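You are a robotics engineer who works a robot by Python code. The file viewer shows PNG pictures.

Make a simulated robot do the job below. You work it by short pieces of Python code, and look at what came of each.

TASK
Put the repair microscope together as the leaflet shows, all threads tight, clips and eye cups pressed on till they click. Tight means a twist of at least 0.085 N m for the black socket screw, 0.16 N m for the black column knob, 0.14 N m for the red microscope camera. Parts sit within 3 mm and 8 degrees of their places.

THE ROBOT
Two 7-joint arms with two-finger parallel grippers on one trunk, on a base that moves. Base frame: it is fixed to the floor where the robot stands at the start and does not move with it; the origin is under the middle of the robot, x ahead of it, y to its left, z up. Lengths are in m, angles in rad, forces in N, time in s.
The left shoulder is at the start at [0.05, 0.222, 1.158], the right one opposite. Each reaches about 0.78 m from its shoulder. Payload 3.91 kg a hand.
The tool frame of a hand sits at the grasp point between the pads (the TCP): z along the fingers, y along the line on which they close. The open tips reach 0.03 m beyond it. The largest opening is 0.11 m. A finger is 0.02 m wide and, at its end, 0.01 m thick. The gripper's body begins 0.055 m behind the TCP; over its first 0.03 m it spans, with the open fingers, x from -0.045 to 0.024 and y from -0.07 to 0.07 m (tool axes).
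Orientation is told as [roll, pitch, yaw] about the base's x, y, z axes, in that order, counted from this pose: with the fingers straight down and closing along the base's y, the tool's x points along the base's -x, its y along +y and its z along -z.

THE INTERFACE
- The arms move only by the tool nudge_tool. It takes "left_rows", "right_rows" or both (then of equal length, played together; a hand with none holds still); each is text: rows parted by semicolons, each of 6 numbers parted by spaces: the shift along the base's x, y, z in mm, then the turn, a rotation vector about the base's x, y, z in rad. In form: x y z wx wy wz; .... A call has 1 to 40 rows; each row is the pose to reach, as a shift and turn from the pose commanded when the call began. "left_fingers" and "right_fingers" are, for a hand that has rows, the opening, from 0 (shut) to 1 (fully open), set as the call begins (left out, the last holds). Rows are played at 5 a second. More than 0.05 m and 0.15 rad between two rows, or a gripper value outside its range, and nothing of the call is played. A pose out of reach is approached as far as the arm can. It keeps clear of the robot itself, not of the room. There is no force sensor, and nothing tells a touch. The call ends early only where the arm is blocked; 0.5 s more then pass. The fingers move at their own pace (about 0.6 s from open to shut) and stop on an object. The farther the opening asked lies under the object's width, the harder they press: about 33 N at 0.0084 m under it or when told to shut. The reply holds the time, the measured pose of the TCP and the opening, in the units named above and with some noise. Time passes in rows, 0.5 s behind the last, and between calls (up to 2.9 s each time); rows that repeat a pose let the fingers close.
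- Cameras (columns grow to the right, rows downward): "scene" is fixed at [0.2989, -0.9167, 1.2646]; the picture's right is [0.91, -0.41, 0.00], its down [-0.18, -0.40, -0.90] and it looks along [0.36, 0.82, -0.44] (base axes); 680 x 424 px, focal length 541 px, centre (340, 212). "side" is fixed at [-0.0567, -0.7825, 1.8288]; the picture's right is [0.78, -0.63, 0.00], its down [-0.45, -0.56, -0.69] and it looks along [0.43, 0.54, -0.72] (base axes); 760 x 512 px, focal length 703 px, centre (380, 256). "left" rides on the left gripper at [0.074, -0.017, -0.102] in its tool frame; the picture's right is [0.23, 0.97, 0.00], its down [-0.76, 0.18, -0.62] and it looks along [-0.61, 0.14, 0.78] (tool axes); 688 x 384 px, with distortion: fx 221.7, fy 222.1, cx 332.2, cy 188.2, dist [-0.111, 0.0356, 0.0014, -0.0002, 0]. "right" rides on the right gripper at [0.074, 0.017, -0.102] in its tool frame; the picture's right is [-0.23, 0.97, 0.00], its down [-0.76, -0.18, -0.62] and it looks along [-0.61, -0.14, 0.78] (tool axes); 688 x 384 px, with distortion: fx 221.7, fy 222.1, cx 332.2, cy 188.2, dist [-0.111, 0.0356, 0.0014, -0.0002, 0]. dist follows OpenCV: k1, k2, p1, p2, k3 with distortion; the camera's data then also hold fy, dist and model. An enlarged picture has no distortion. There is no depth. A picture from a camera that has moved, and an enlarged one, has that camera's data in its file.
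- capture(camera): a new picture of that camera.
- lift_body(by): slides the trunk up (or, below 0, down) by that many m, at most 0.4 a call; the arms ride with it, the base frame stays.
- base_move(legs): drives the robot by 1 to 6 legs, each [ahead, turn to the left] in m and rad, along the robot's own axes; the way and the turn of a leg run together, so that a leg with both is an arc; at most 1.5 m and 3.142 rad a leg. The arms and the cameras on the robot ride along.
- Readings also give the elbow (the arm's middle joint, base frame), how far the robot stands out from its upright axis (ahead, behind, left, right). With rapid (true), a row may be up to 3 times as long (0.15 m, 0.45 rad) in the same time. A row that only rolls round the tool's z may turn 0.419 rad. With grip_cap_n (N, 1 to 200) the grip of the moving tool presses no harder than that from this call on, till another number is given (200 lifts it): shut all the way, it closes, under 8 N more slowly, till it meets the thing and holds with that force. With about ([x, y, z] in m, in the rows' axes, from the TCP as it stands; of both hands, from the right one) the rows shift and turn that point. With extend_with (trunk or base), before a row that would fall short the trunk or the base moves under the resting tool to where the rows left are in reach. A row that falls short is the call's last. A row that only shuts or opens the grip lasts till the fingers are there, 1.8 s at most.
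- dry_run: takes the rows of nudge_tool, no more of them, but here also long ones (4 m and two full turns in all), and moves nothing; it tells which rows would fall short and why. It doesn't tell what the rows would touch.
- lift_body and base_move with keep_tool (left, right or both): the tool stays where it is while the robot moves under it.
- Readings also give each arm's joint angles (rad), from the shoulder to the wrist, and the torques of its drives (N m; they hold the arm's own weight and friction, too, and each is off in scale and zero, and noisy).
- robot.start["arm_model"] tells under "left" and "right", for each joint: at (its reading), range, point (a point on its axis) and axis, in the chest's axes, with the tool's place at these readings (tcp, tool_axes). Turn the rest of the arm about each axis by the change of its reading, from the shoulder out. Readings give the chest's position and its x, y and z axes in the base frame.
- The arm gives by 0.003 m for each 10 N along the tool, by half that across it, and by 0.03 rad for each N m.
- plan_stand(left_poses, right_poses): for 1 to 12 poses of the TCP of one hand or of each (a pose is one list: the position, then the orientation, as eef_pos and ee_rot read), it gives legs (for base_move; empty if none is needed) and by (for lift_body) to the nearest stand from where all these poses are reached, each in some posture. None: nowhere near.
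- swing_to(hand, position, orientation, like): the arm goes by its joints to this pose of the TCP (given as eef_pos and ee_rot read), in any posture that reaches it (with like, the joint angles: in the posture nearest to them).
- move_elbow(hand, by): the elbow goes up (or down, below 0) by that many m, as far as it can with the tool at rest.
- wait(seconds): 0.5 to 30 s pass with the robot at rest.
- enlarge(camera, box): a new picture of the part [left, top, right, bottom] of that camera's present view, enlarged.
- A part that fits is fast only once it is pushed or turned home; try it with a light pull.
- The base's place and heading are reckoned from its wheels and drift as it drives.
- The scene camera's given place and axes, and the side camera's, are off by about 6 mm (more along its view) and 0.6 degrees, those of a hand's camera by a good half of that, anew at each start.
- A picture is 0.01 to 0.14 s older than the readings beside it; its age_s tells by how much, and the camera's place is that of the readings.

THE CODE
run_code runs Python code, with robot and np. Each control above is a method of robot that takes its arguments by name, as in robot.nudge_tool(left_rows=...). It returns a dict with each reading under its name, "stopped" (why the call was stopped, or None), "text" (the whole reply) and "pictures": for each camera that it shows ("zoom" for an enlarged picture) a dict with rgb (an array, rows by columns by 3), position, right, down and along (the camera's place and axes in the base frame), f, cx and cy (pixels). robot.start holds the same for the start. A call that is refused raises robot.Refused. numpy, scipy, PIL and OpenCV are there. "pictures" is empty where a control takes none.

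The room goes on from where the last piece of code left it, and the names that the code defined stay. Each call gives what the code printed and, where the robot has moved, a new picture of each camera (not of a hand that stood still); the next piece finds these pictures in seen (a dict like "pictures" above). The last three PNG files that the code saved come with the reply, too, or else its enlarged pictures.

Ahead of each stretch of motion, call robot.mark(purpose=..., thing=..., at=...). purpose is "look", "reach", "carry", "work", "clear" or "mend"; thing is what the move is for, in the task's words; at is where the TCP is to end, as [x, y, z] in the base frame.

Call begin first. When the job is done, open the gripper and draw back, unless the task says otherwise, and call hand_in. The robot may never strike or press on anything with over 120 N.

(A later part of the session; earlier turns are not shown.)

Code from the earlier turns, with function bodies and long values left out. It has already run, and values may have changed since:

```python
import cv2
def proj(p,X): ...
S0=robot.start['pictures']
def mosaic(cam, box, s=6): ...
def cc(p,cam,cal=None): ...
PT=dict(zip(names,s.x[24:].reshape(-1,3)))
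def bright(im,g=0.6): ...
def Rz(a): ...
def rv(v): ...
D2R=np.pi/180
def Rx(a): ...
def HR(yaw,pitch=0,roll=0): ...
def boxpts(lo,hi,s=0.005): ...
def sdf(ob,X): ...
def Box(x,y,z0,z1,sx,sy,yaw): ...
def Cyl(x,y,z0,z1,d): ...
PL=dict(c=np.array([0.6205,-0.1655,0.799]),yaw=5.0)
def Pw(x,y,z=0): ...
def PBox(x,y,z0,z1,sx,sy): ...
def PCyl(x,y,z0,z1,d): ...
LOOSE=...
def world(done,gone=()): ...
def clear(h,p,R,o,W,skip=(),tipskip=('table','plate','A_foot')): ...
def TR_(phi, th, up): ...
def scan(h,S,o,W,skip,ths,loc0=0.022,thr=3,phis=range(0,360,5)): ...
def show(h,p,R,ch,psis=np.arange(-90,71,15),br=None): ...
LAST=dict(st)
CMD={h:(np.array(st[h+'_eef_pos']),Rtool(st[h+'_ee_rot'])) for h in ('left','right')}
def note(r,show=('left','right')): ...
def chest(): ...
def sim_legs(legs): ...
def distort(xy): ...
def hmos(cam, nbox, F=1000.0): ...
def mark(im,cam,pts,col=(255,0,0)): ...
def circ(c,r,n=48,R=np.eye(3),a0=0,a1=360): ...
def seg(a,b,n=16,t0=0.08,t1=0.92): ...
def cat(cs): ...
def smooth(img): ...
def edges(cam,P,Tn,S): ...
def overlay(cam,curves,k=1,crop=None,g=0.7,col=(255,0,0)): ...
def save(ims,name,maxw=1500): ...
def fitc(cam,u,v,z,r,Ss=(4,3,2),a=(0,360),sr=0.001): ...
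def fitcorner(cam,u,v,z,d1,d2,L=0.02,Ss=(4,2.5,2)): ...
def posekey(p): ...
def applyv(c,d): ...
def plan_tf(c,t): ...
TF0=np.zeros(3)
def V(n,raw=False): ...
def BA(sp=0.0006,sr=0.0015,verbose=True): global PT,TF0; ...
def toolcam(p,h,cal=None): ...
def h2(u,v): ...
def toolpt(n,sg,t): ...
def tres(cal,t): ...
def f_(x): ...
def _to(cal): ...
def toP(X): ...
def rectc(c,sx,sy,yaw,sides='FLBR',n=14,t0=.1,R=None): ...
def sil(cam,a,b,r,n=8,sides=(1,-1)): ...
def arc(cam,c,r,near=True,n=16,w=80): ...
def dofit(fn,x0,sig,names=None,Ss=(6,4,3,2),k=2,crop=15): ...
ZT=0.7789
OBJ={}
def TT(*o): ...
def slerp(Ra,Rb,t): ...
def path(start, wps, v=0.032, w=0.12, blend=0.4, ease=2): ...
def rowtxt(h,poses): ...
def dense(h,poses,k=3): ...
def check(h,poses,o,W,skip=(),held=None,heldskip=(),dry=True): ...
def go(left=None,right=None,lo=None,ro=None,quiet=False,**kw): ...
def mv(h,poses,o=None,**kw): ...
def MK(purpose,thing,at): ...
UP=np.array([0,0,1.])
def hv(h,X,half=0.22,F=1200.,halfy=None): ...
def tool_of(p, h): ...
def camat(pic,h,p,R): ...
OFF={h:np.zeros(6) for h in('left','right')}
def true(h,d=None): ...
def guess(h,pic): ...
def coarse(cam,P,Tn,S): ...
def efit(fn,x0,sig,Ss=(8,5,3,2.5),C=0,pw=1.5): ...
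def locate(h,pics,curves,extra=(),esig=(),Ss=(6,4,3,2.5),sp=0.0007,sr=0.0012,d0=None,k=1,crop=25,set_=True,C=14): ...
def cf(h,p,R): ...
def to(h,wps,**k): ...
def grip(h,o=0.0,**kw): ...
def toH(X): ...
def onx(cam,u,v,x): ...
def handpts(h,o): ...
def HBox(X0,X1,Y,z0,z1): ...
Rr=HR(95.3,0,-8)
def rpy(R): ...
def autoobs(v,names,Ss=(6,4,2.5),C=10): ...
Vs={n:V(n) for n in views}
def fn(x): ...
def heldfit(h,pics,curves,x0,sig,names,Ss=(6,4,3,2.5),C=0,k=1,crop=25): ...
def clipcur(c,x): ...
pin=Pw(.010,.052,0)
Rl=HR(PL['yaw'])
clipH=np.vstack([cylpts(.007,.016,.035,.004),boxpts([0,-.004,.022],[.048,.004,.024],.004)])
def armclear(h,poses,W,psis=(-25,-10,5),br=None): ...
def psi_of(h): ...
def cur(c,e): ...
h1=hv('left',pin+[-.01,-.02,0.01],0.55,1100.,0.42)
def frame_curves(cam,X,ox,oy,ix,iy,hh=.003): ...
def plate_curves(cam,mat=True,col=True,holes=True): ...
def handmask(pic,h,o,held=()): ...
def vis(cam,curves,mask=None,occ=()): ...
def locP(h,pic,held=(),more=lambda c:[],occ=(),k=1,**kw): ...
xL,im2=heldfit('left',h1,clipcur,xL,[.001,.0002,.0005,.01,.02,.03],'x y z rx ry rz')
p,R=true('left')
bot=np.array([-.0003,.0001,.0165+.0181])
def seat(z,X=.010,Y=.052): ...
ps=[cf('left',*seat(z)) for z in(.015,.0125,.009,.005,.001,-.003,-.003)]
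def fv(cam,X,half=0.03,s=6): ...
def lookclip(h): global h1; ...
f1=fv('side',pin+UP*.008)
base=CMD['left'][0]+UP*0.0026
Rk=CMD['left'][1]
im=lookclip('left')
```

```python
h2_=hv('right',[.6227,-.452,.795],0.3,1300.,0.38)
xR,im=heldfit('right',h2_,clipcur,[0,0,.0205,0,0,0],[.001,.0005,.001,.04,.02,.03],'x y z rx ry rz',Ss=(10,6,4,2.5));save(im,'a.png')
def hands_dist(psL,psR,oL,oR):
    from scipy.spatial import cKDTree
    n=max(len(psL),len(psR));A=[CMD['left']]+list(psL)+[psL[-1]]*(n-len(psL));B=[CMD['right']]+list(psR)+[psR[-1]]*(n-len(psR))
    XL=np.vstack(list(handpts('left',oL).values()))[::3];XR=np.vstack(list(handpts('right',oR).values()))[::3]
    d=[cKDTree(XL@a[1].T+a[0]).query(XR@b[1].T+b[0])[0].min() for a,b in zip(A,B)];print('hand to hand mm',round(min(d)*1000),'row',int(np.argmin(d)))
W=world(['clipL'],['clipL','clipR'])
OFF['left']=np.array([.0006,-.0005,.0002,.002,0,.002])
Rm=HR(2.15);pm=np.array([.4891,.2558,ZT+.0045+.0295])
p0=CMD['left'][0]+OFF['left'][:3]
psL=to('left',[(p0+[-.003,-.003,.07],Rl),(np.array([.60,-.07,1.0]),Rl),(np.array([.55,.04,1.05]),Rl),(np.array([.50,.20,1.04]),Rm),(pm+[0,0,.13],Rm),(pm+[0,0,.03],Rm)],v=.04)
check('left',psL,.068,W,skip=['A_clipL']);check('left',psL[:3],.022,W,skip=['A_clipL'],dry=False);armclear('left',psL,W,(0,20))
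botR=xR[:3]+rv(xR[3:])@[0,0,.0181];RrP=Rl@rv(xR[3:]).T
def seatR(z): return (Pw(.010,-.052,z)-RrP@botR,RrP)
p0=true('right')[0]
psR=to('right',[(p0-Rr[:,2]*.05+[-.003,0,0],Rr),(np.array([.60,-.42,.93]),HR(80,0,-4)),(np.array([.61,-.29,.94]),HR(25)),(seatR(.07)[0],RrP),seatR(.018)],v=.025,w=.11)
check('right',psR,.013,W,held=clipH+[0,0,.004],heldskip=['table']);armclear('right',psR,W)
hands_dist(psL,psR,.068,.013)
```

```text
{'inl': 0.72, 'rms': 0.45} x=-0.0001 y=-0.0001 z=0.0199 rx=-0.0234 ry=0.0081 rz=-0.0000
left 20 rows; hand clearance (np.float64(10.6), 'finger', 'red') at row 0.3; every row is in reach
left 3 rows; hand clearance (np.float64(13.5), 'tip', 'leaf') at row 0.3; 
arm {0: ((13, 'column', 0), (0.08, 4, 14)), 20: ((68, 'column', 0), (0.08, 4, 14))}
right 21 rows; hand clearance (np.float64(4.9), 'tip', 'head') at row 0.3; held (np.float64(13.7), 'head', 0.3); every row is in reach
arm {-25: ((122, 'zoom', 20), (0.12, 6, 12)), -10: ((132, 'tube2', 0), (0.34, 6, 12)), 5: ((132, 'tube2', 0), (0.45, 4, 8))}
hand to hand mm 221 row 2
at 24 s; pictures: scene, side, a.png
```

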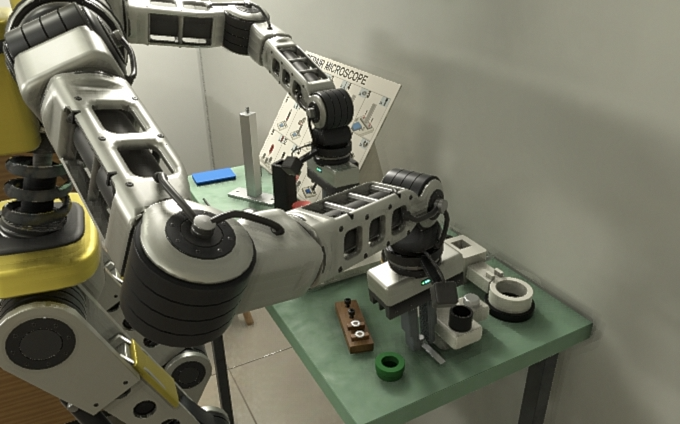

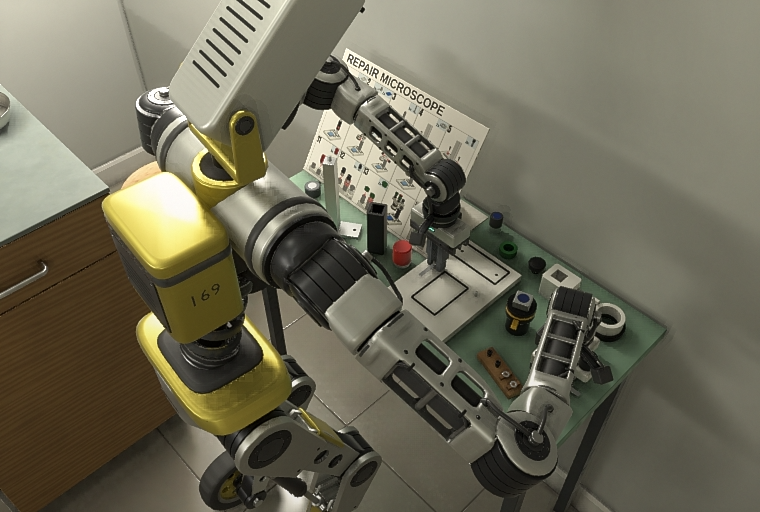

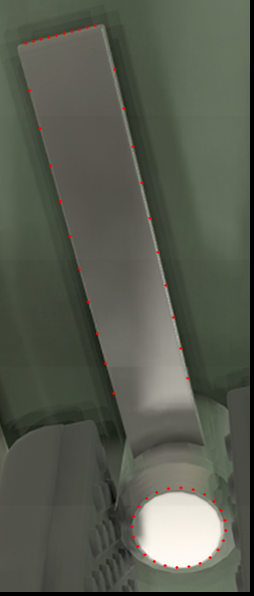

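```python
hold=(CMD['left'][0]-UP*.0015,CMD['left'][1])
MK('carry','right stage clip',seatR(0)[0])
r=go(left=[hold,hold]+psL,right=psR,lo=.024);print(r['left_elbow'],psi_of('left'),r['right_elbow'],psi_of('right'),r['chest position'])
h2_=hv('right',Pw(0,-.03,0.01),0.55,1100.,0.45)
im=locP('right',h2_,[clipH+[0,0,.004]]);xR,im2=heldfit('right',h2_,clipcur,xR,[.001,.0002,.0005,.03,.02,.03],'x y z rx ry rz');save(im+im2,'a.png')
p,R=true('right');print('clip bottom in plate frame',toP(p+R@(xR[:3]+rv(xR[3:])@[0,0,.0181]))*1000)
h1=hv('left',[.49,.25,.79],0.55,900.,0.5)
def cur(c,e): return [circ(PT['hA'],.0034,20),circ(PT['kB'],.01,20),rectc([e[0],e[1],.7891],.09,.056,e[2],'FLBR')]
save(bright(h1['rgb']),'b.png')
```

```text
t=28.5 left pos [0.4878 0.2568 0.8426] err mm [-0.7  0.5 -0.1] mrad [ 2.  1. -1.] open 0.0239 q [ 1.46  1.51 -1.99  2.3  -1.95  1.19 -2.25] tau [4.53, 0.57, 4.52, 1.67, 0.12, 0.12, 0.08]
t=28.5 right pos [ 0.6392 -0.2188  0.8536] err mm [-0.2  1.7 -0.6] mrad [ 1. -1.  4.] open 0.0131 q [ 0.97  0.65 -1.19  1.82  1.1  -1.68  0.97] tau [10.04, 1.58, 5.92, 3.26, 0.17, -0.06, 0.1]
[0.3009, 0.4455, 1.1434] 1 [0.4836, -0.4589, 1.0256] -17 [0.2187, -0.0743, 1.1581]
right offset mm [ 0.34  1.17 -0.94] mrad [-0.3 -0.2  5.4] (readings [-0.2  1.  -0.5  0.  -1.2  5.3] ) {'inl': 0.96, 'rms': 0.53} 
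{'inl': 0.83, 'rms': 0.56} x=-0.0004 y=-0.0002 z=0.0202 rx=-0.0400 ry=0.0064 rz=-0.0054
clip bottom in plate frame [ 10.2729 -51.1596  18.0629]
at 29 s; pictures: scene, right, left, side, a.png, b.png
```

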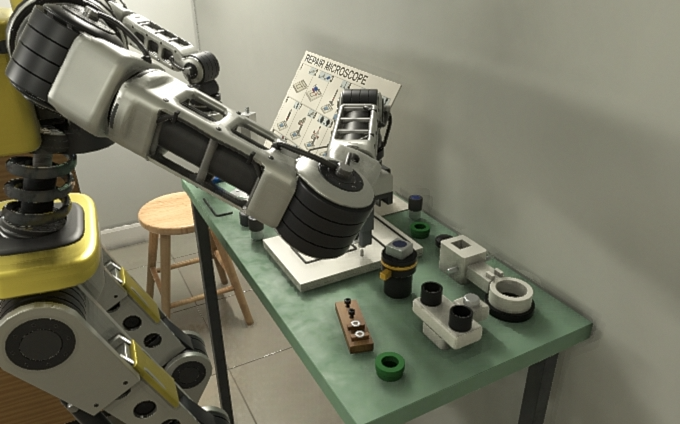

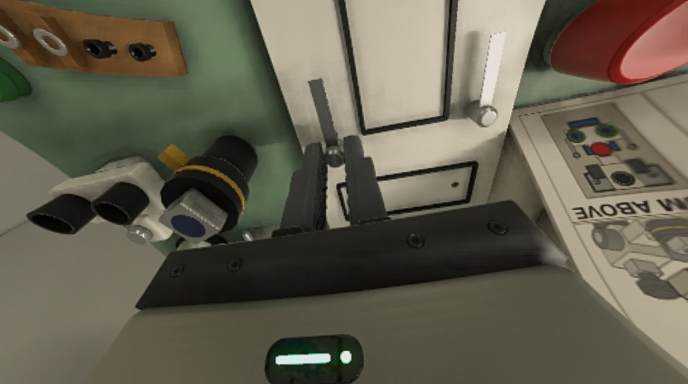

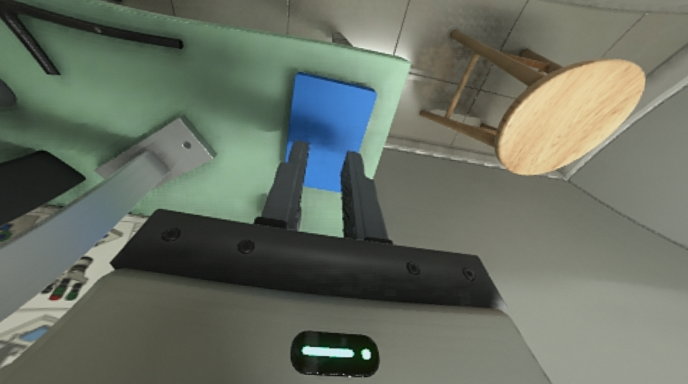

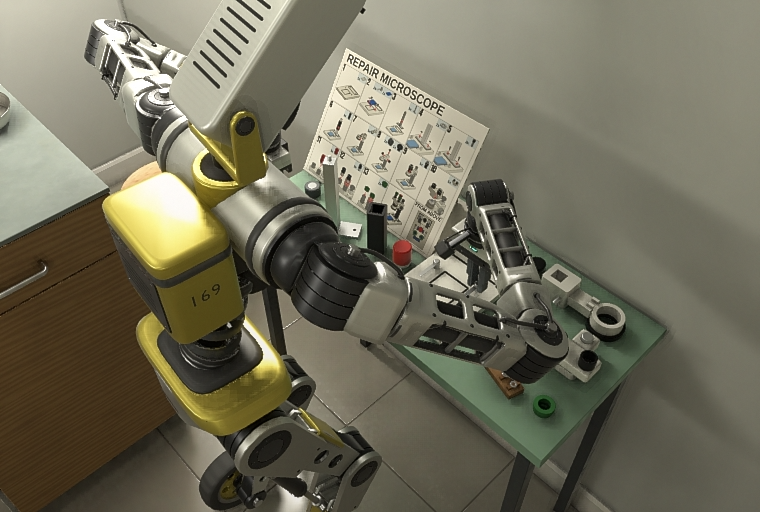

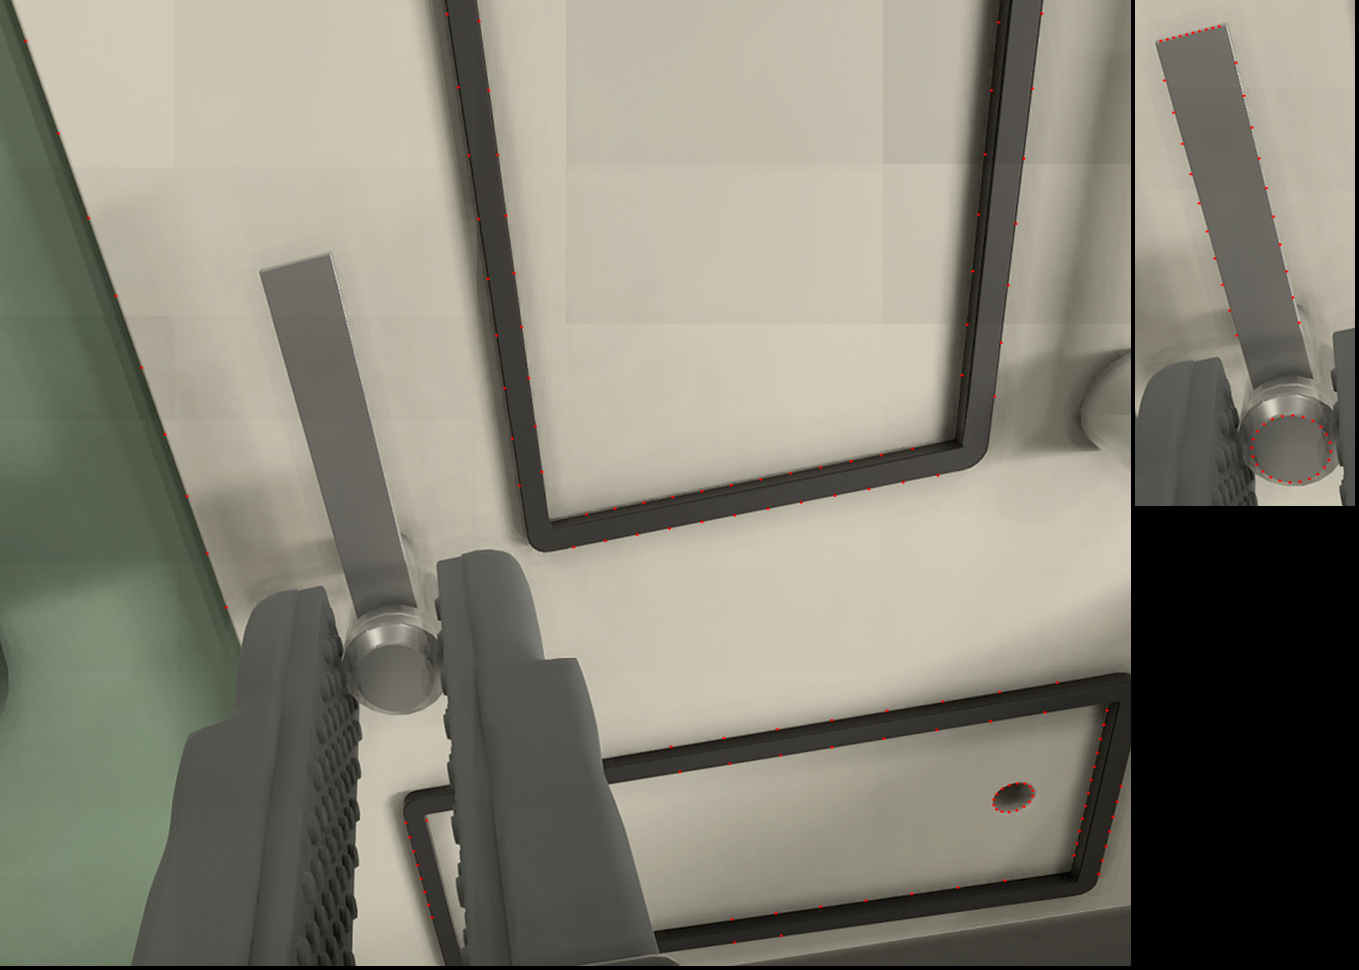

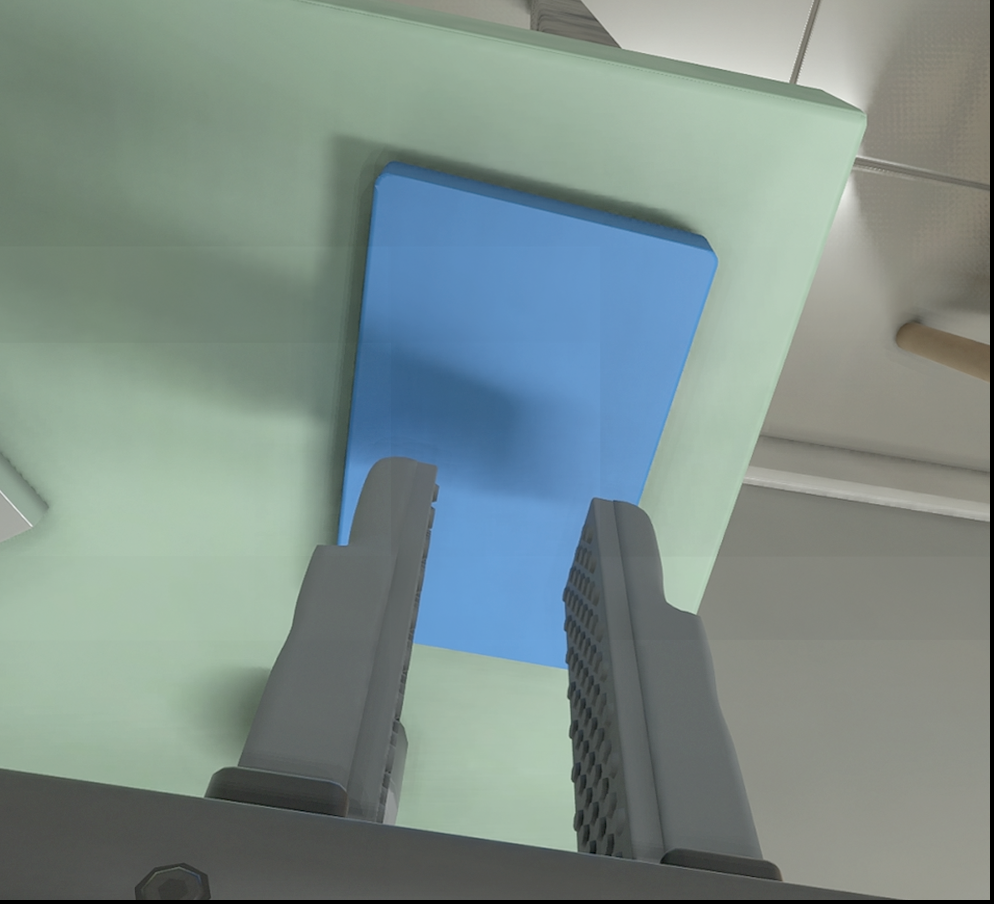

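```python
def matcur(cam,c,yaw,R=None):
    # c: centre of the mat's top; silhouette edges
    R=Rz(yaw*D2R) if R is None else R;cp_=(cam['position']-c)@R;o=[]
    for s_,ax,sg,d in (('F',0,-1,.045),('B',0,1,.045),('L',1,1,.028),('R',1,-1,.028)):
        o.append(rectc(c-R[:,2]*(.0097 if (cp_[ax]-sg*d)*sg>0 else .0003),.0898,.0558,0,s_,16,R=R))
    return o
p,R=true('left',guess('left',h1));c=camat(h1,'left',p,R);cu=vis(c,matcur(c,np.array([.4891,.2558,.7891]),2.15),handmask(h1,'left',.024))
e,im=locate('left',h1,lambda c,e:[cu],C=8);save(im,'a.png')
xR[3]=-0.03;botR=xR[:3]+rv(xR[3:])@[0,0,.0181];RrP=Rl@rv(xR[3:]).T
psR=[cf('right',*seatR(z)) for z in(.015,.0125,.009,.005,.001,-.004,-.0075,-.0075,-.003,0,.001,.001)]
psL=[CMD['left']]*2+to('left',[(pm,Rm)],v=.012)
MK('work','right stage clip',seatR(0)[0])
go(left=psL,right=psR,lo=.068)
xL=xR;im=lookclip('right');save(im,'b.png')
```

```text
left offset mm [ 0.85  1.23 -1.81] mrad [ 3.3  1.3 -2.7] (readings [ 0.2  0.7 -0.2  3.3  1.2 -2.8] ) {'inl': 1.0, 'rms': 0.28} 
t=31.0 left pos [0.4885 0.2528 0.8156] err mm [ 0.2 -1.8  0.9] mrad [4. 4. 3.] open 0.0678 q [ 1.4   1.45 -2.02  2.25 -2.01  1.11 -2.2 ] tau [5.33, 1.98, 4.45, 1.83, 0.07, 0.08, 0.06]
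t=31.0 right pos [ 0.6392 -0.2192  0.8357] err mm [ 0.1  1.6 -1.4] mrad [3. 2. 5.] open 0.013 q [ 0.94  0.64 -1.21  1.79  1.06 -1.66  0.97] tau [10.43, 1.73, 6.07, 3.37, 0.17, -0.19, 0.13]
right offset mm [ 0.21  1.05 -1.61] mrad [0.8 1.9 6.9] (readings [ 0.7  1.5 -1.   0.9  1.5  6.1] ) {'inl': 0.84, 'rms': 0.53} 
{'inl': 0.87, 'rms': 0.38} x=-0.0006 y=-0.0002 z=0.0203 rx=-0.0317 ry=-0.0005 rz=-0.0077
clip bottom in plate frame [ 10.0684 -51.9642   0.2058]
at 31 s; pictures: scene, right, left, side, a.png, b.png
```

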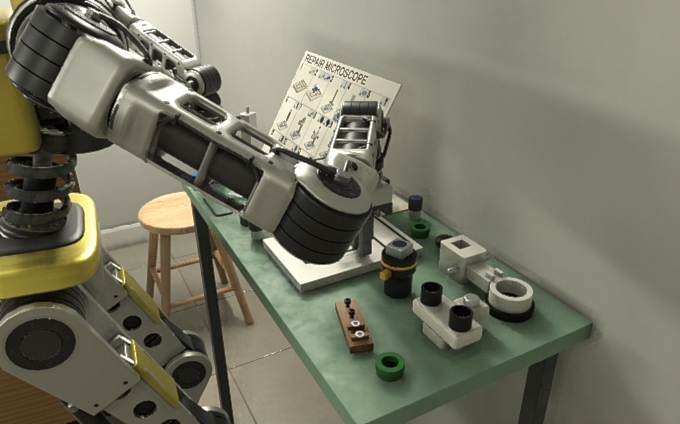

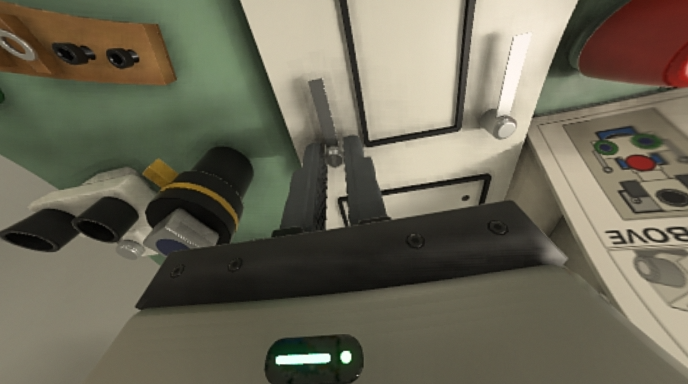

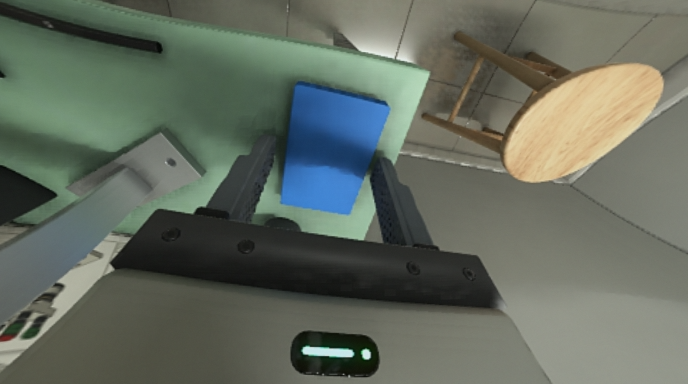

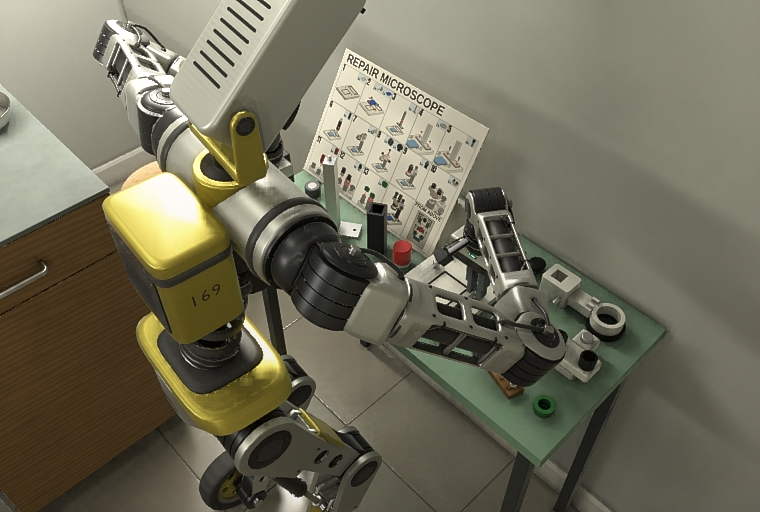

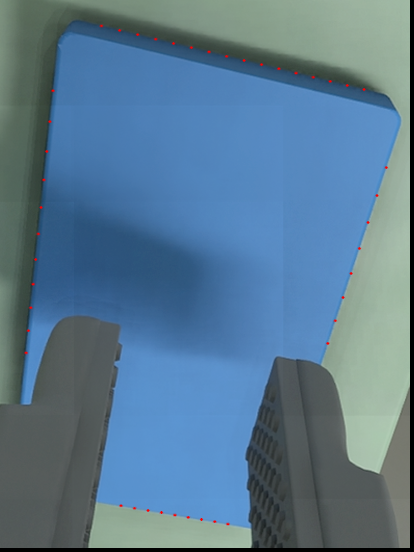

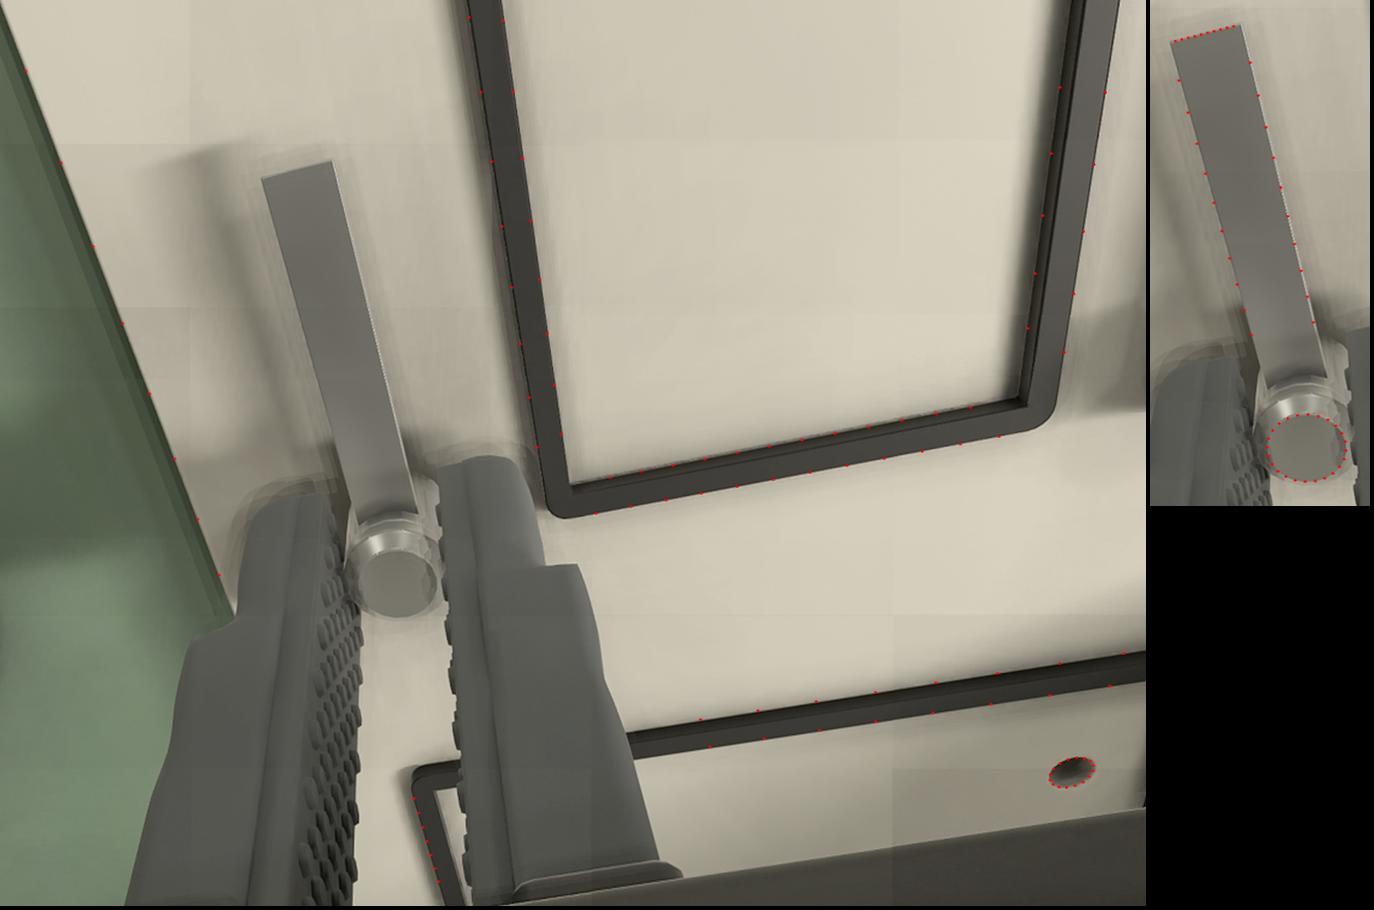

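```python
h1=hv('left',[.50,.21,.785],0.75,900.,0.45)
p,R=true('left',guess('left',h1));c=camat(h1,'left',p,R);m_=handmask(h1,'left',.068)
fc=(PT['hA']+PT['hB'])/2
cu=vis(c,[circ(PT['hA'],.0034,24),rectc(fc-UP*.0003,.0398,.1138,38.67,'B',30),rectc(fc-UP*.0077,.0398,.1138,38.67,'LF',30)],m_,[LOOSE['column']])
def cur(c,e): return [cu]+[vis0(matcur(c,np.array([e[0],e[1],e[2]]),e[3]))]
P0_,T0_=cat(matcur(c,np.array([.4891,.2558,.7891]),2.15));uv=np.clip(proj(c,P0_).astype(int),0,[m_.shape[1]-1,m_.shape[0]-1]);okm=m_[uv[:,1],uv[:,0]]==0
def vis0(cs): P,Tn=cat(cs);return P[okm],Tn[okm]
e,im=locate('left',h1,cur,[.4891,.2558,.7891,2.15],[.0003,.0003,.0003,.1],C=8);save(im,'a.png');print(true('left')[0],pm)
```

```text
left offset mm [ 1.46 -0.64 -0.52] mrad [3.7 3.7 1.4] (readings [ 0.7 -1.6  0.3  4.   3.2  1.8] ) {'inl': 0.91, 'rms': 0.4} [0.4891 0.2551 0.7895 2.1623]
[0.4897 0.2539 0.8142] [0.4891 0.2558 0.8129]
at 31 s; pictures: a.png
```

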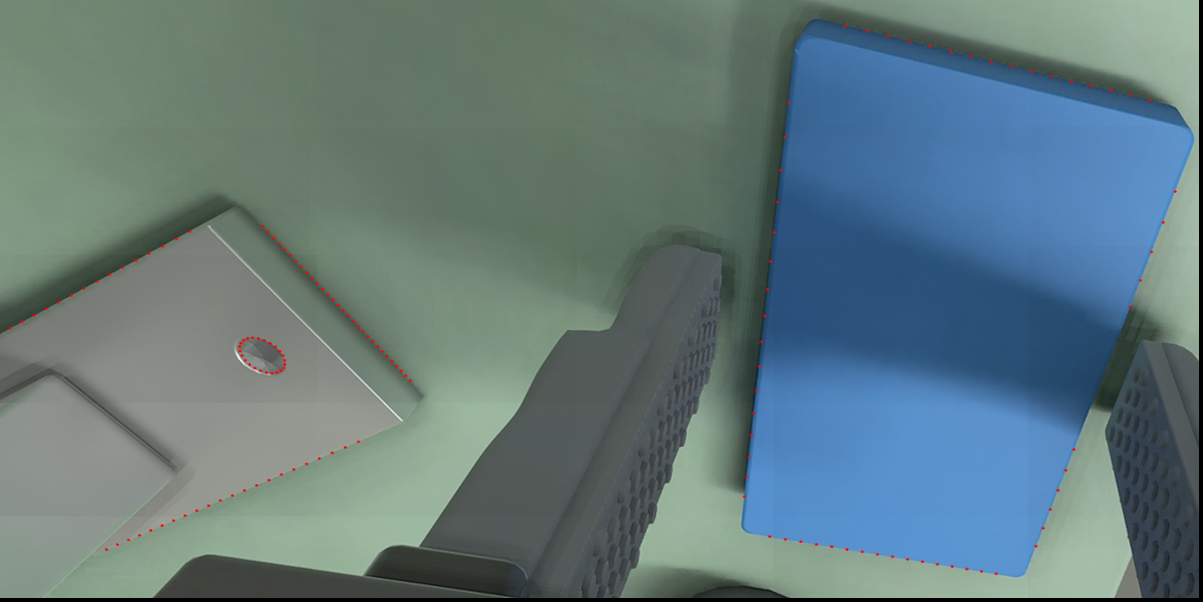

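```python
pm=np.array([.4891,.2552,ZT+.0042+.0295])
MK('reach','blue mat',pm)
go(left=[cf('left',pm,Rm)]*2,right=[(CMD['right'][0]+UP*.0014,CMD['right'][1])]*2,lo=0.0)
im=lookclip('right')
h1=hv('left',[.489,.255,.785],0.45,1000.,0.45)
matH=boxpts([-.045,-.028,.0237],[.045,.028,.0337],.005)
def mcur(c,x):
    R=rv(x[3:6])@np.diag([-1.,1,-1]);return matcur(c,np.array(x[:3]),0,R)
def heldvis(h,pic,curves,x0,sig,names,Ss=(8,5,3,2.5),k=1):
    c=toolcam(pic,h);m_=handmask(pic,h,LAST[h+'_opening']);P,Tn=cat(curves(c,np.array(x0,float)));uv=proj(c,P);H_,W_=m_.shape
    ok=(uv[:,0]>8)&(uv[:,0]<W_-8)&(uv[:,1]>8)&(uv[:,1]<H_-8);i=np.clip(uv.astype(int),0,[W_-1,H_-1]);ok&=m_[i[:,1],i[:,0]]==0
    def fn(x): P,Tn=cat(curves(c,x));return [(c,(P[ok],Tn[ok]))]
    return dofit(fn,x0,sig,names,Ss,k,25)
xM,im=heldvis('left',h1,mcur,[0,0,.0237,0,0,0],[.001,.0003,.0005,.004,.004,.005],'x y z rx ry rz');save(im,'a.png')
```

```text
t=32.0 left pos [0.488  0.2538 0.8145] err mm [ 0.4 -2.   1.4] mrad [ 5.  4. -1.] open 0.0552 q [ 1.4   1.45 -2.02  2.25 -2.02  1.11 -2.21] tau [3.63, 2.17, 3.45, 1.61, 0.15, 0.38, -0.05]
t=32.0 right pos [ 0.6393 -0.2192  0.8357] err mm [ 0.2  1.6 -2.8] mrad [3. 3. 2.] open 0.013 q [ 0.94  0.64 -1.21  1.79  1.06 -1.66  0.97] tau [11.77, 1.77, 7.26, 3.76, 0.04, -0.25, 0.09]
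right offset mm [ 0.21  1.   -3.  ] mrad [1.2 3.1 5.2] (readings [ 0.8  1.6 -2.4  1.4  2.5  4.1] ) {'inl': 0.78, 'rms': 0.52} 
{'inl': 0.94, 'rms': 0.42} x=-0.0006 y=-0.0002 z=0.0203 rx=-0.0321 ry=0.0000 rz=-0.0079
clip bottom in plate frame [  9.9882 -52.0081   0.2232]
{'inl': 1.0, 'rms': 0.12} x=0.0012 y=-0.0001 z=0.0239 rx=0.0002 ry=-0.0012 rz=0.0035
at 32 s; pictures: scene, left, side, a.png
```

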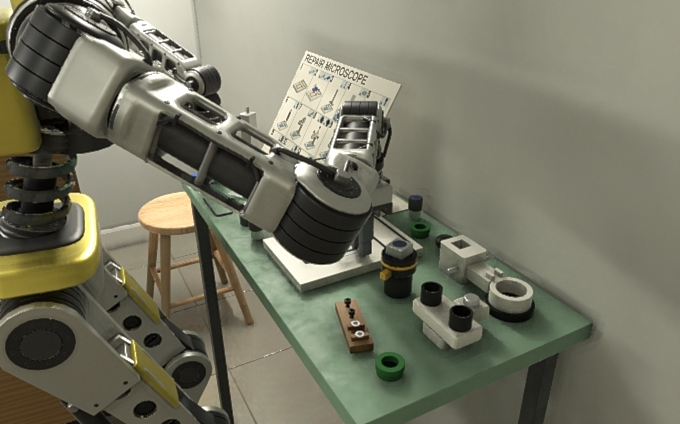

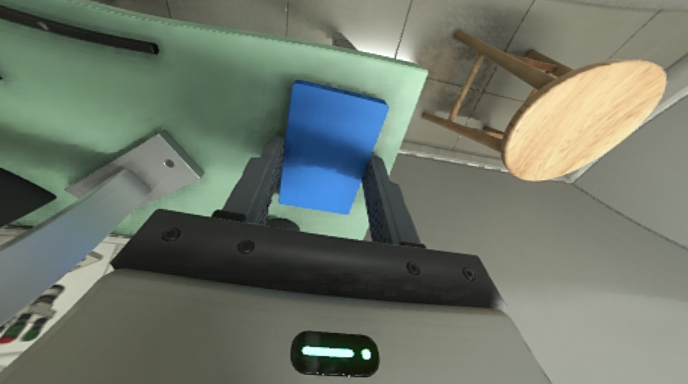

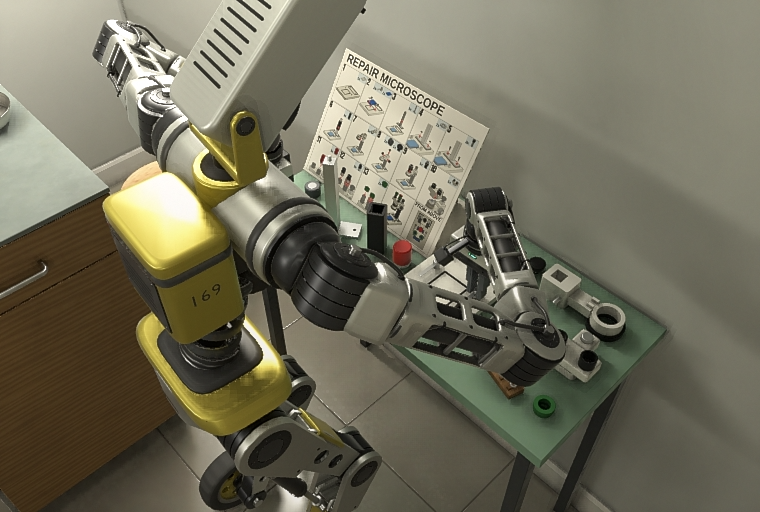

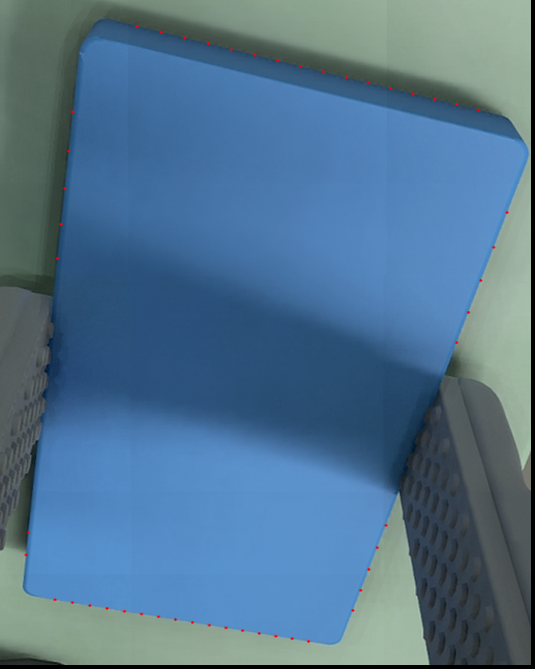

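```python
ims=[]
sqc=(PT['sq1']+PT['sq2'])/2;d=PT['sq2']-PT['sq1'];ay=np.arctan2(d[1],d[0])/D2R-45+180
print(sqc,np.linalg.norm(d)/2**.5,ay)
rg=TT(('mS2',1150,620),('mD2',1311,691))
def fn(x): return [(Vs[v],cat([circ(x[:3],x[3],36),arc(Vs[v],x[:3],x[4],False,14,70)])) for v in('mS2','mD2','hr1','hr2')]
x,im=dofit(fn,[*rg,.0215,.029],[.002,.002,.002,.001,.001],'x y z ri ro',Ss=(10,6,4,3),k=1);ims+=im;OBJ['ring']=x
d=sqc-x[:3];ay=np.arctan2(d[1],d[0])/D2R;print('arm yaw',ay,np.hypot(*d[:2]))
def toA(X): return Rz(ay*D2R).T@(X-[sqc[0],sqc[1],ZT])
def Aw(X,Y,Z): return np.array([sqc[0],sqc[1],ZT])+Rz(ay*D2R)@[X,Y,Z]
def fn(x):
    c=Aw((x[0]+x[1])/2,0,.05);return [(Vs[v],rectc(c,x[0]-x[1],x[2],ay,s_,t0=.15)) for v,s_ in(('mS2','BR'),('mD2','BR'),('hr1','RF'))]
x,im=dofit(fn,[.022,-.040,.05],[.002]*3,'xback xfront w',Ss=(10,6,4,3),k=1);ims+=im;OBJ['blk']=x
print('pin',toA(TT(('mS2',769,517),('mD2',984,618))), toA(TT(('mS2',769,517),('hr1',566,781))))
def fn(x): return [(Vs[v],cat([sil(Vs[v],Aw(x[0],.028,x[1]),Aw(x[0],x[3]-.002,x[1]),x[2])]+([circ(Aw(x[0],x[3],x[1]),x[2]-.001,12,Rz(ay*D2R)@Rx(np.pi/2))] if v[0]=='m' else []))) for v in('mS2','mD2','hr1')]
x,im=dofit(fn,[-.024,.026,.004,.041],[.002,.002,.001,.002],'X z r Yend',Ss=(10,6,4,3),k=3);ims+=im;OBJ['apin']=x
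for n,o in dict(barTop=(('mS2',888,487),('mD2',1072,588)),barBot=(('mS2',883,562),('mD2',1066,630)),barEndTop=(('mS2',1015,580),('mD2',1203,668)),lug1=(('mS2',995,523),('mD2',1176,630)),lug1b=(('mS2',1030,548),('mD2',1213,647)),lug2=(('mS2',1046,505),('mD2',1210,591))).items(): print(n,toA(TT(*o)))
for n,c0,vs in (('cup1',TT(('mS2',420,1060),('mD2',927,1220)),('mS2','mD2','hr1','hr2')),('cup2',TT(('mS2',601,249),('mD2',711,286)),('mS2','mD2','hr1'))):
    def fn(x): return [(Vs[v],cat([circ(x[:3],x[3],30),arc(Vs[v],x[:3],x[4],False,14,70)])) for v in vs]
    x,im=dofit(fn,[*c0,.011,.019],[.002,.002,.002,.001,.001],'x y z ri ro',Ss=(10,6,4,3),k=1);ims+=im;OBJ[n]=x
c0=TT(('mS2',747,322),('mD2',885,374))
def fn(x): return [(Vs[v],cat([arc(Vs[v],x[:3],x[3],False,14,80)]+([arc(Vs[v],[x[0],x[1],x[4]],x[3],True,14,80)] if v!='mS2' else []))) for v in('mS2','mD2','hr1')]
x,im=dofit(fn,[*c0,.016,.793],[.002,.002,.002,.001,.002],'x y z r zb',Ss=(10,6,4,3),k=2);ims+=im;OBJ['cknob']=x
save(ims,'a.png')
```

```text
[ 0.7772 -0.302   0.8289] 0.024440401466646167 94.33927331899436
{'inl': 0.99, 'rms': 0.34} x=0.7866 y=-0.4169 z=0.8130 ri=0.0223 ro=0.0299
arm yaw 94.67385571126637 0.11527414470964976
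{'inl': 1.0, 'rms': 0.24} xback=0.0240 xfront=-0.0364 w=0.0484
pin [-0.025   0.0429  0.0263] [-0.024   0.0417  0.0256]
{'inl': 0.61, 'rms': 0.49} X=-0.0253 z=0.0264 r=0.0035 Yend=0.0440
barTop [-0.0403  0.0189  0.0357]
barBot [-0.041   0.0173  0.0134]
barEndTop [-0.0867  0.0164  0.0343]
lug1 [-0.0753  0.0156  0.0433]
lug1b [-0.0867  0.0134  0.0423]
lug2 [-0.0727 -0.005   0.0416]
{'inl': 0.98, 'rms': 0.34} x=0.5633 y=-0.4648 z=0.7959 ri=0.0110 ro=0.0184
{'inl': 1.0, 'rms': 0.21} x=0.7830 y=-0.1693 z=0.7960 ri=0.0109 ro=0.0184
{'inl': 0.7, 'rms': 0.51} x=0.7907 y=-0.2394 z=0.8041 r=0.0166 zb=0.7924
at 32 s; pictures: a.png
```

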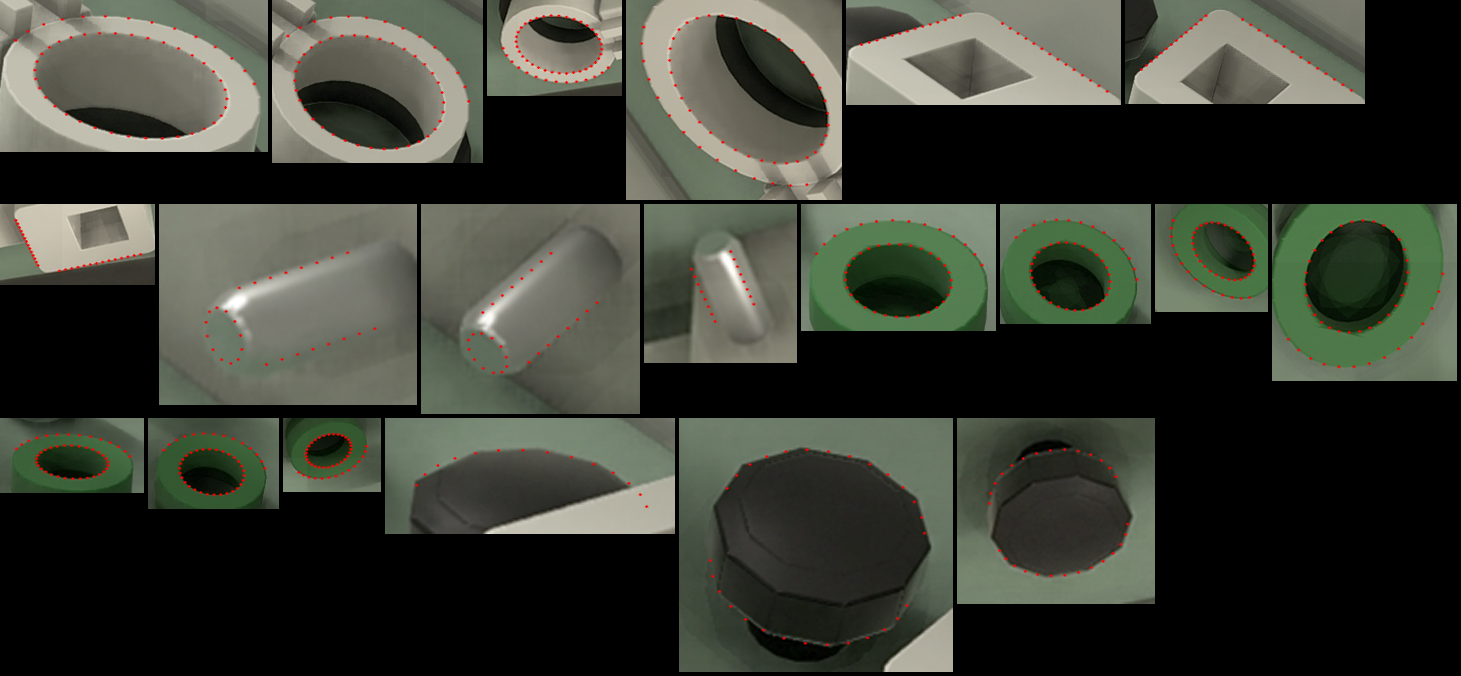

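```python
def built():
    return dict(plate=PBox(0,0,-.018,0,.23,.16),mat=PBox(-.035,0,0,.01,.09,.056),clipL=PCyl(.010,.052,0,.018,.014),clipR=PCyl(.010,-.052,0,.018,.014),bladeL=PBox(-.014,.052,.011,.013,.048,.008),bladeR=PBox(-.014,-.052,.011,.013,.048,.008),
      foot=PBox(.08,0,0,.008,.04,.114),column=PBox(.08,0,0,.187,.023,.023),stud=PCyl(.08,0,.18,.199,.008),sleeve=PBox(.08,0,0,.1185,.036,.036),armblk=PBox(.074,0,.1185,.1685,.06,.0484),armbar=PBox(.02,0,.13,.162,.05,.034),armring=PCyl(-.035,0,.1185,.1525,.07),pins=PBox(.055,0,.1405,.1485,.008,.086),
      fknobs=PBox(.055,0,.1265,.1625,.036,.100),cknob=PCyl(.08,0,.187,.214,.034),zoom=PCyl(-.035,0,.105,.192,.056),head=PBox(-.032,0,.179,.221,.045,.095),head2=PBox(.01,0,.197,.221,.04,.037),
      tubeL=PCyl(-.035,.031,.22,.243,.03),tubeR=PCyl(-.035,-.031,.22,.243,.03),red=PCyl(.01,0,.22,.27,.036),eyeL=PCyl(-.035,.031,.24,.27,.026),eyeR=PCyl(-.035,-.031,.24,.27,.026))
def ABox(X0,X1,Y,z0,z1): c=Aw((X0+X1)/2,0,0);return Box(c[0],c[1],ZT+z0,ZT+z1,X1-X0,2*Y,ay)
LOOSE.update(armblk=ABox(-.0364,.024,.0242,0,.05),armbar=ABox(-.087,-.036,.017,.012,.043),armpins=ABox(-.029,-.021,.043,.022,.030),armring=Cyl(*OBJ['ring'][:2],ZT,.813,.07),
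  cup1=Cyl(*OBJ['cup1'][:2],ZT,.796,.037),cup2=Cyl(*OBJ['cup2'][:2],ZT,.796,.037),cknob=Cyl(*OBJ['cknob'][:2],ZT,.806,.034),eye2=Cyl(*PT['eye2'][:2],ZT,.8232,.026),eye1=Cyl(*PT['eye1'][:2],ZT,.8232,.026),zoom=Cyl(*PT['zl'][:2],ZT,.865,.056),
  kA=Cyl(*PT['kA'][:2],ZT,.803,.036),kB=Cyl(*PT['kB'][:2],ZT,.803,.036),scr1=Cyl(*OBJ['S1'][:2],ZT,.8043,.0097),scr2=Cyl(*OBJ['S2'][:2],ZT,.8043,.0097))
allb=list(built()); W=world(allb,[k for k in LOOSE if k not in('cup2','cup1','block')])
print('cup2 at the end');scan('right',np.r_[OBJ['cup2'][:2],.7905],0.043,W,['cup2'],(0,15,25,35),phis=range(200,360,5))
W=world(['clipL','clipR','bladeL','bladeR'],['clipL','clipR','mat'])
print('eye2 now');scan('right',np.r_[PT['eye2'][:2],.812],0.036,W,['eye2'],(20,25,30,35),phis=range(170,260,5),thr=6)
```

```text
cup2 at the end
up 0 [(315, 315), (325, 325)] (np.float64(4.3), 'cam', 'leaf', 325)
up 15 [] (np.float64(1.7), 'body', 'wall', 285)
up 25 [(275, 280)] (np.float64(5.0), 'body', 'A_sleeve', 275)
up 35 [(265, 275)] (np.float64(8.4), 'finger', 'plate', 275)
down 0 [(315, 315)] (np.float64(3.8), 'body', 'A_armblk', 315)
down 15 [] (np.float64(1.7), 'body', 'wall', 285)
down 25 [(275, 280)] (np.float64(5.0), 'body', 'A_sleeve', 275)
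down 35 [(265, 275)] (np.float64(8.4), 'finger', 'plate', 275)
eye2 now
up 20 [] (np.float64(-14.0), 'cam', 'wall', 170)
up 25 [] (np.float64(-2.7), 'wrist', 'leaf', 170)
up 30 [] (np.float64(5.5), 'flange', 'leaf', 190)
up 35 [(210, 215)] (np.float64(8.4), 'tip', 'wall', 210)
down 20 [(200, 200), (210, 215)] (np.float64(8.9), 'body', 'leaf', 210)
down 25 [(195, 195), (210, 220)] (np.float64(9.0), 'body', 'leaf', 210)
down 30 [(210, 215)] (np.float64(8.8), 'tip', 'wall', 210)
down 35 [(210, 215)] (np.float64(8.4), 'tip', 'wall', 210)
at 32 s; pictures: none, as the robot has not moved
```

```python
OFF['right']=np.array([.0003,.0010,-.0008,.001,.001,.003])
Re=TR_(212,25,0);Se=np.r_[PT['eye2'][:2],.812];pe=Se-Re@[-.003,0,.022]
p0=CMD['right'][0]+OFF['right'][:3]-UP*.002
pre=pe-Re[:,2]*.02+UP*.022
psR=to('right',[(p0+UP*.045,RrP),(np.array([.72,-.175,.90]),TR_(200,17,0)),(pre,Re)],v=.03)
hold=(CMD['right'][0]-UP*.0022,CMD['right'][1]);psR=[hold,hold]+psR
check('right',psR,.036,W,skip=['A_clipR','A_bladeR']);armclear('right',psR,W)
```

```text
right 12 rows; hand clearance (np.float64(1.2), 'body', 'leaf') at row 11.7; every row is in reach
arm {-25: ((51, 'leaf', 11), (0.2, 6, 3)), -10: ((51, 'leaf', 11), (0.39, 6, 3)), 5: ((51, 'leaf', 11), (0.59, 6, 3))}
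at 32 s; pictures: scene, side
```

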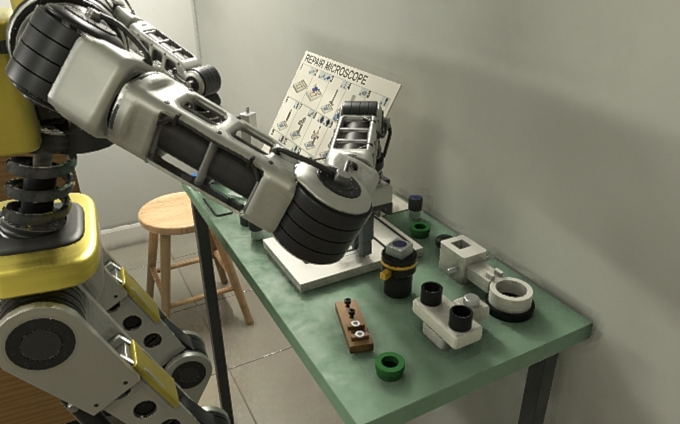

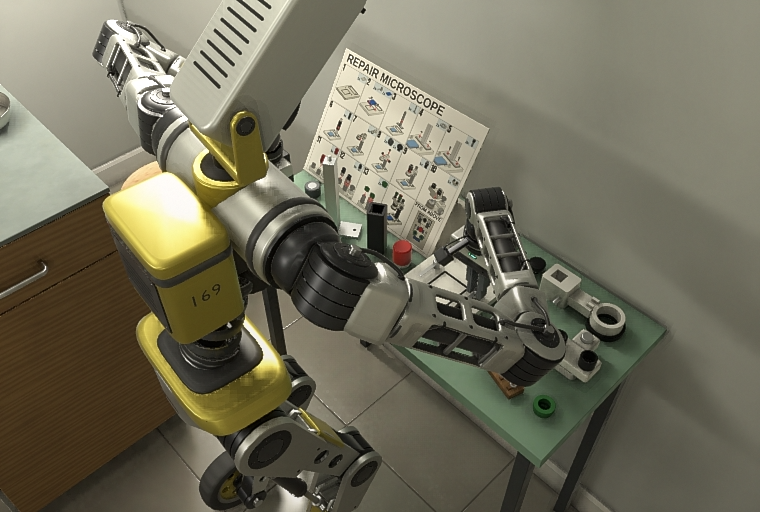

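```python
def dirv(a): return np.array([np.cos(a*D2R),np.sin(a*D2R),0])
for phi,th in ((215,25),(218,28),(220,32),(224,36)):
    Re=TR_(phi,th,0);pe=Se-Re@[-.003,0,.022];pre=pe+dirv(phi+4)*.035+UP*.006
    print(phi,th,[clear('right',pe+(pre-pe)*t,Re,.036,W) for t in(0,.5,1)])
```

```text
215 25 [(np.float64(5.0), 'tip', 'eye2'), (np.float64(5.6), 'tip', 'eye2'), (np.float64(9.8), 'tip', 'cup2')]
218 28 [(np.float64(5.0), 'tip', 'eye2'), (np.float64(5.6), 'tip', 'eye2'), (np.float64(9.4), 'tip', 'cup2')]
220 32 [(np.float64(5.0), 'tip', 'eye2'), (np.float64(5.5), 'tip', 'eye2'), (np.float64(8.9), 'tip', 'cup2')]
224 36 [(np.float64(5.0), 'tip', 'eye2'), (np.float64(5.4), 'tip', 'eye2'), (np.float64(9.3), 'tip', 'cup2')]
at 32 s; pictures: none, as the robot has not moved
```

```python
phi,th=218,28
Re=TR_(phi,th,0);pe=Se-Re@[-.003,0,.022];pre=pe+dirv(phi+4)*.035+UP*.006
psR=[hold,hold]+to('right',[(p0+UP*.04,RrP),(pre+dirv(225)*.04+UP*.03,TR_(205,20,0)),(pre,Re)],v=.028)
check('right',psR,.036,W,skip=['A_clipR','A_bladeR'],dry=False)
MK('reach','far eyepiece (brought forward before the column blocks it)',pe)
r=go(right=psR,ro=.036)
h2_=hv('right',Se+[-.015,-.01,0],0.6,1000.,0.36)
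def eyecur(c,t,ax=UP):
    return [circ(t,.009,24),sil(c,t-ax*.003,t-ax*.022,.013)]
p,R=true('right',guess('right',h2_));c=camat(h2_,'right',p,R)
cu=vis(c,plate_curves(c)+eyecur(c,PT['eye2'])+[circ(OBJ['cup2'][:3],.011,24)],handmask(h2_,'right',.036))
e,im=locate('right',h2_,lambda c,e:[cu],crop=150);save(im,'a.png')
```

```text
right 12 rows; hand clearance (np.float64(10.2), 'tip', 'cup2') at row 12.0; 
t=34.9 right pos [ 0.7727 -0.138   0.8375] err mm [-0.  -0.2  0.7] mrad [-0. -2. -5.] open 0.0361 q [ 1.    0.45 -1.23  1.43  0.93 -1.09  0.28] tau [11.43, 0.91, 6.13, 3.6, 0.1, 0.47, 0.02]
right offset mm [ 0.18  0.49 -1.09] mrad [-1.6 -2.1 -3.3] (readings [-0.   0.7 -0.3 -1.3 -2.3 -3.5] ) {'inl': 0.64, 'rms': 0.37}
at 35 s; pictures: scene, right, side, a.png
```

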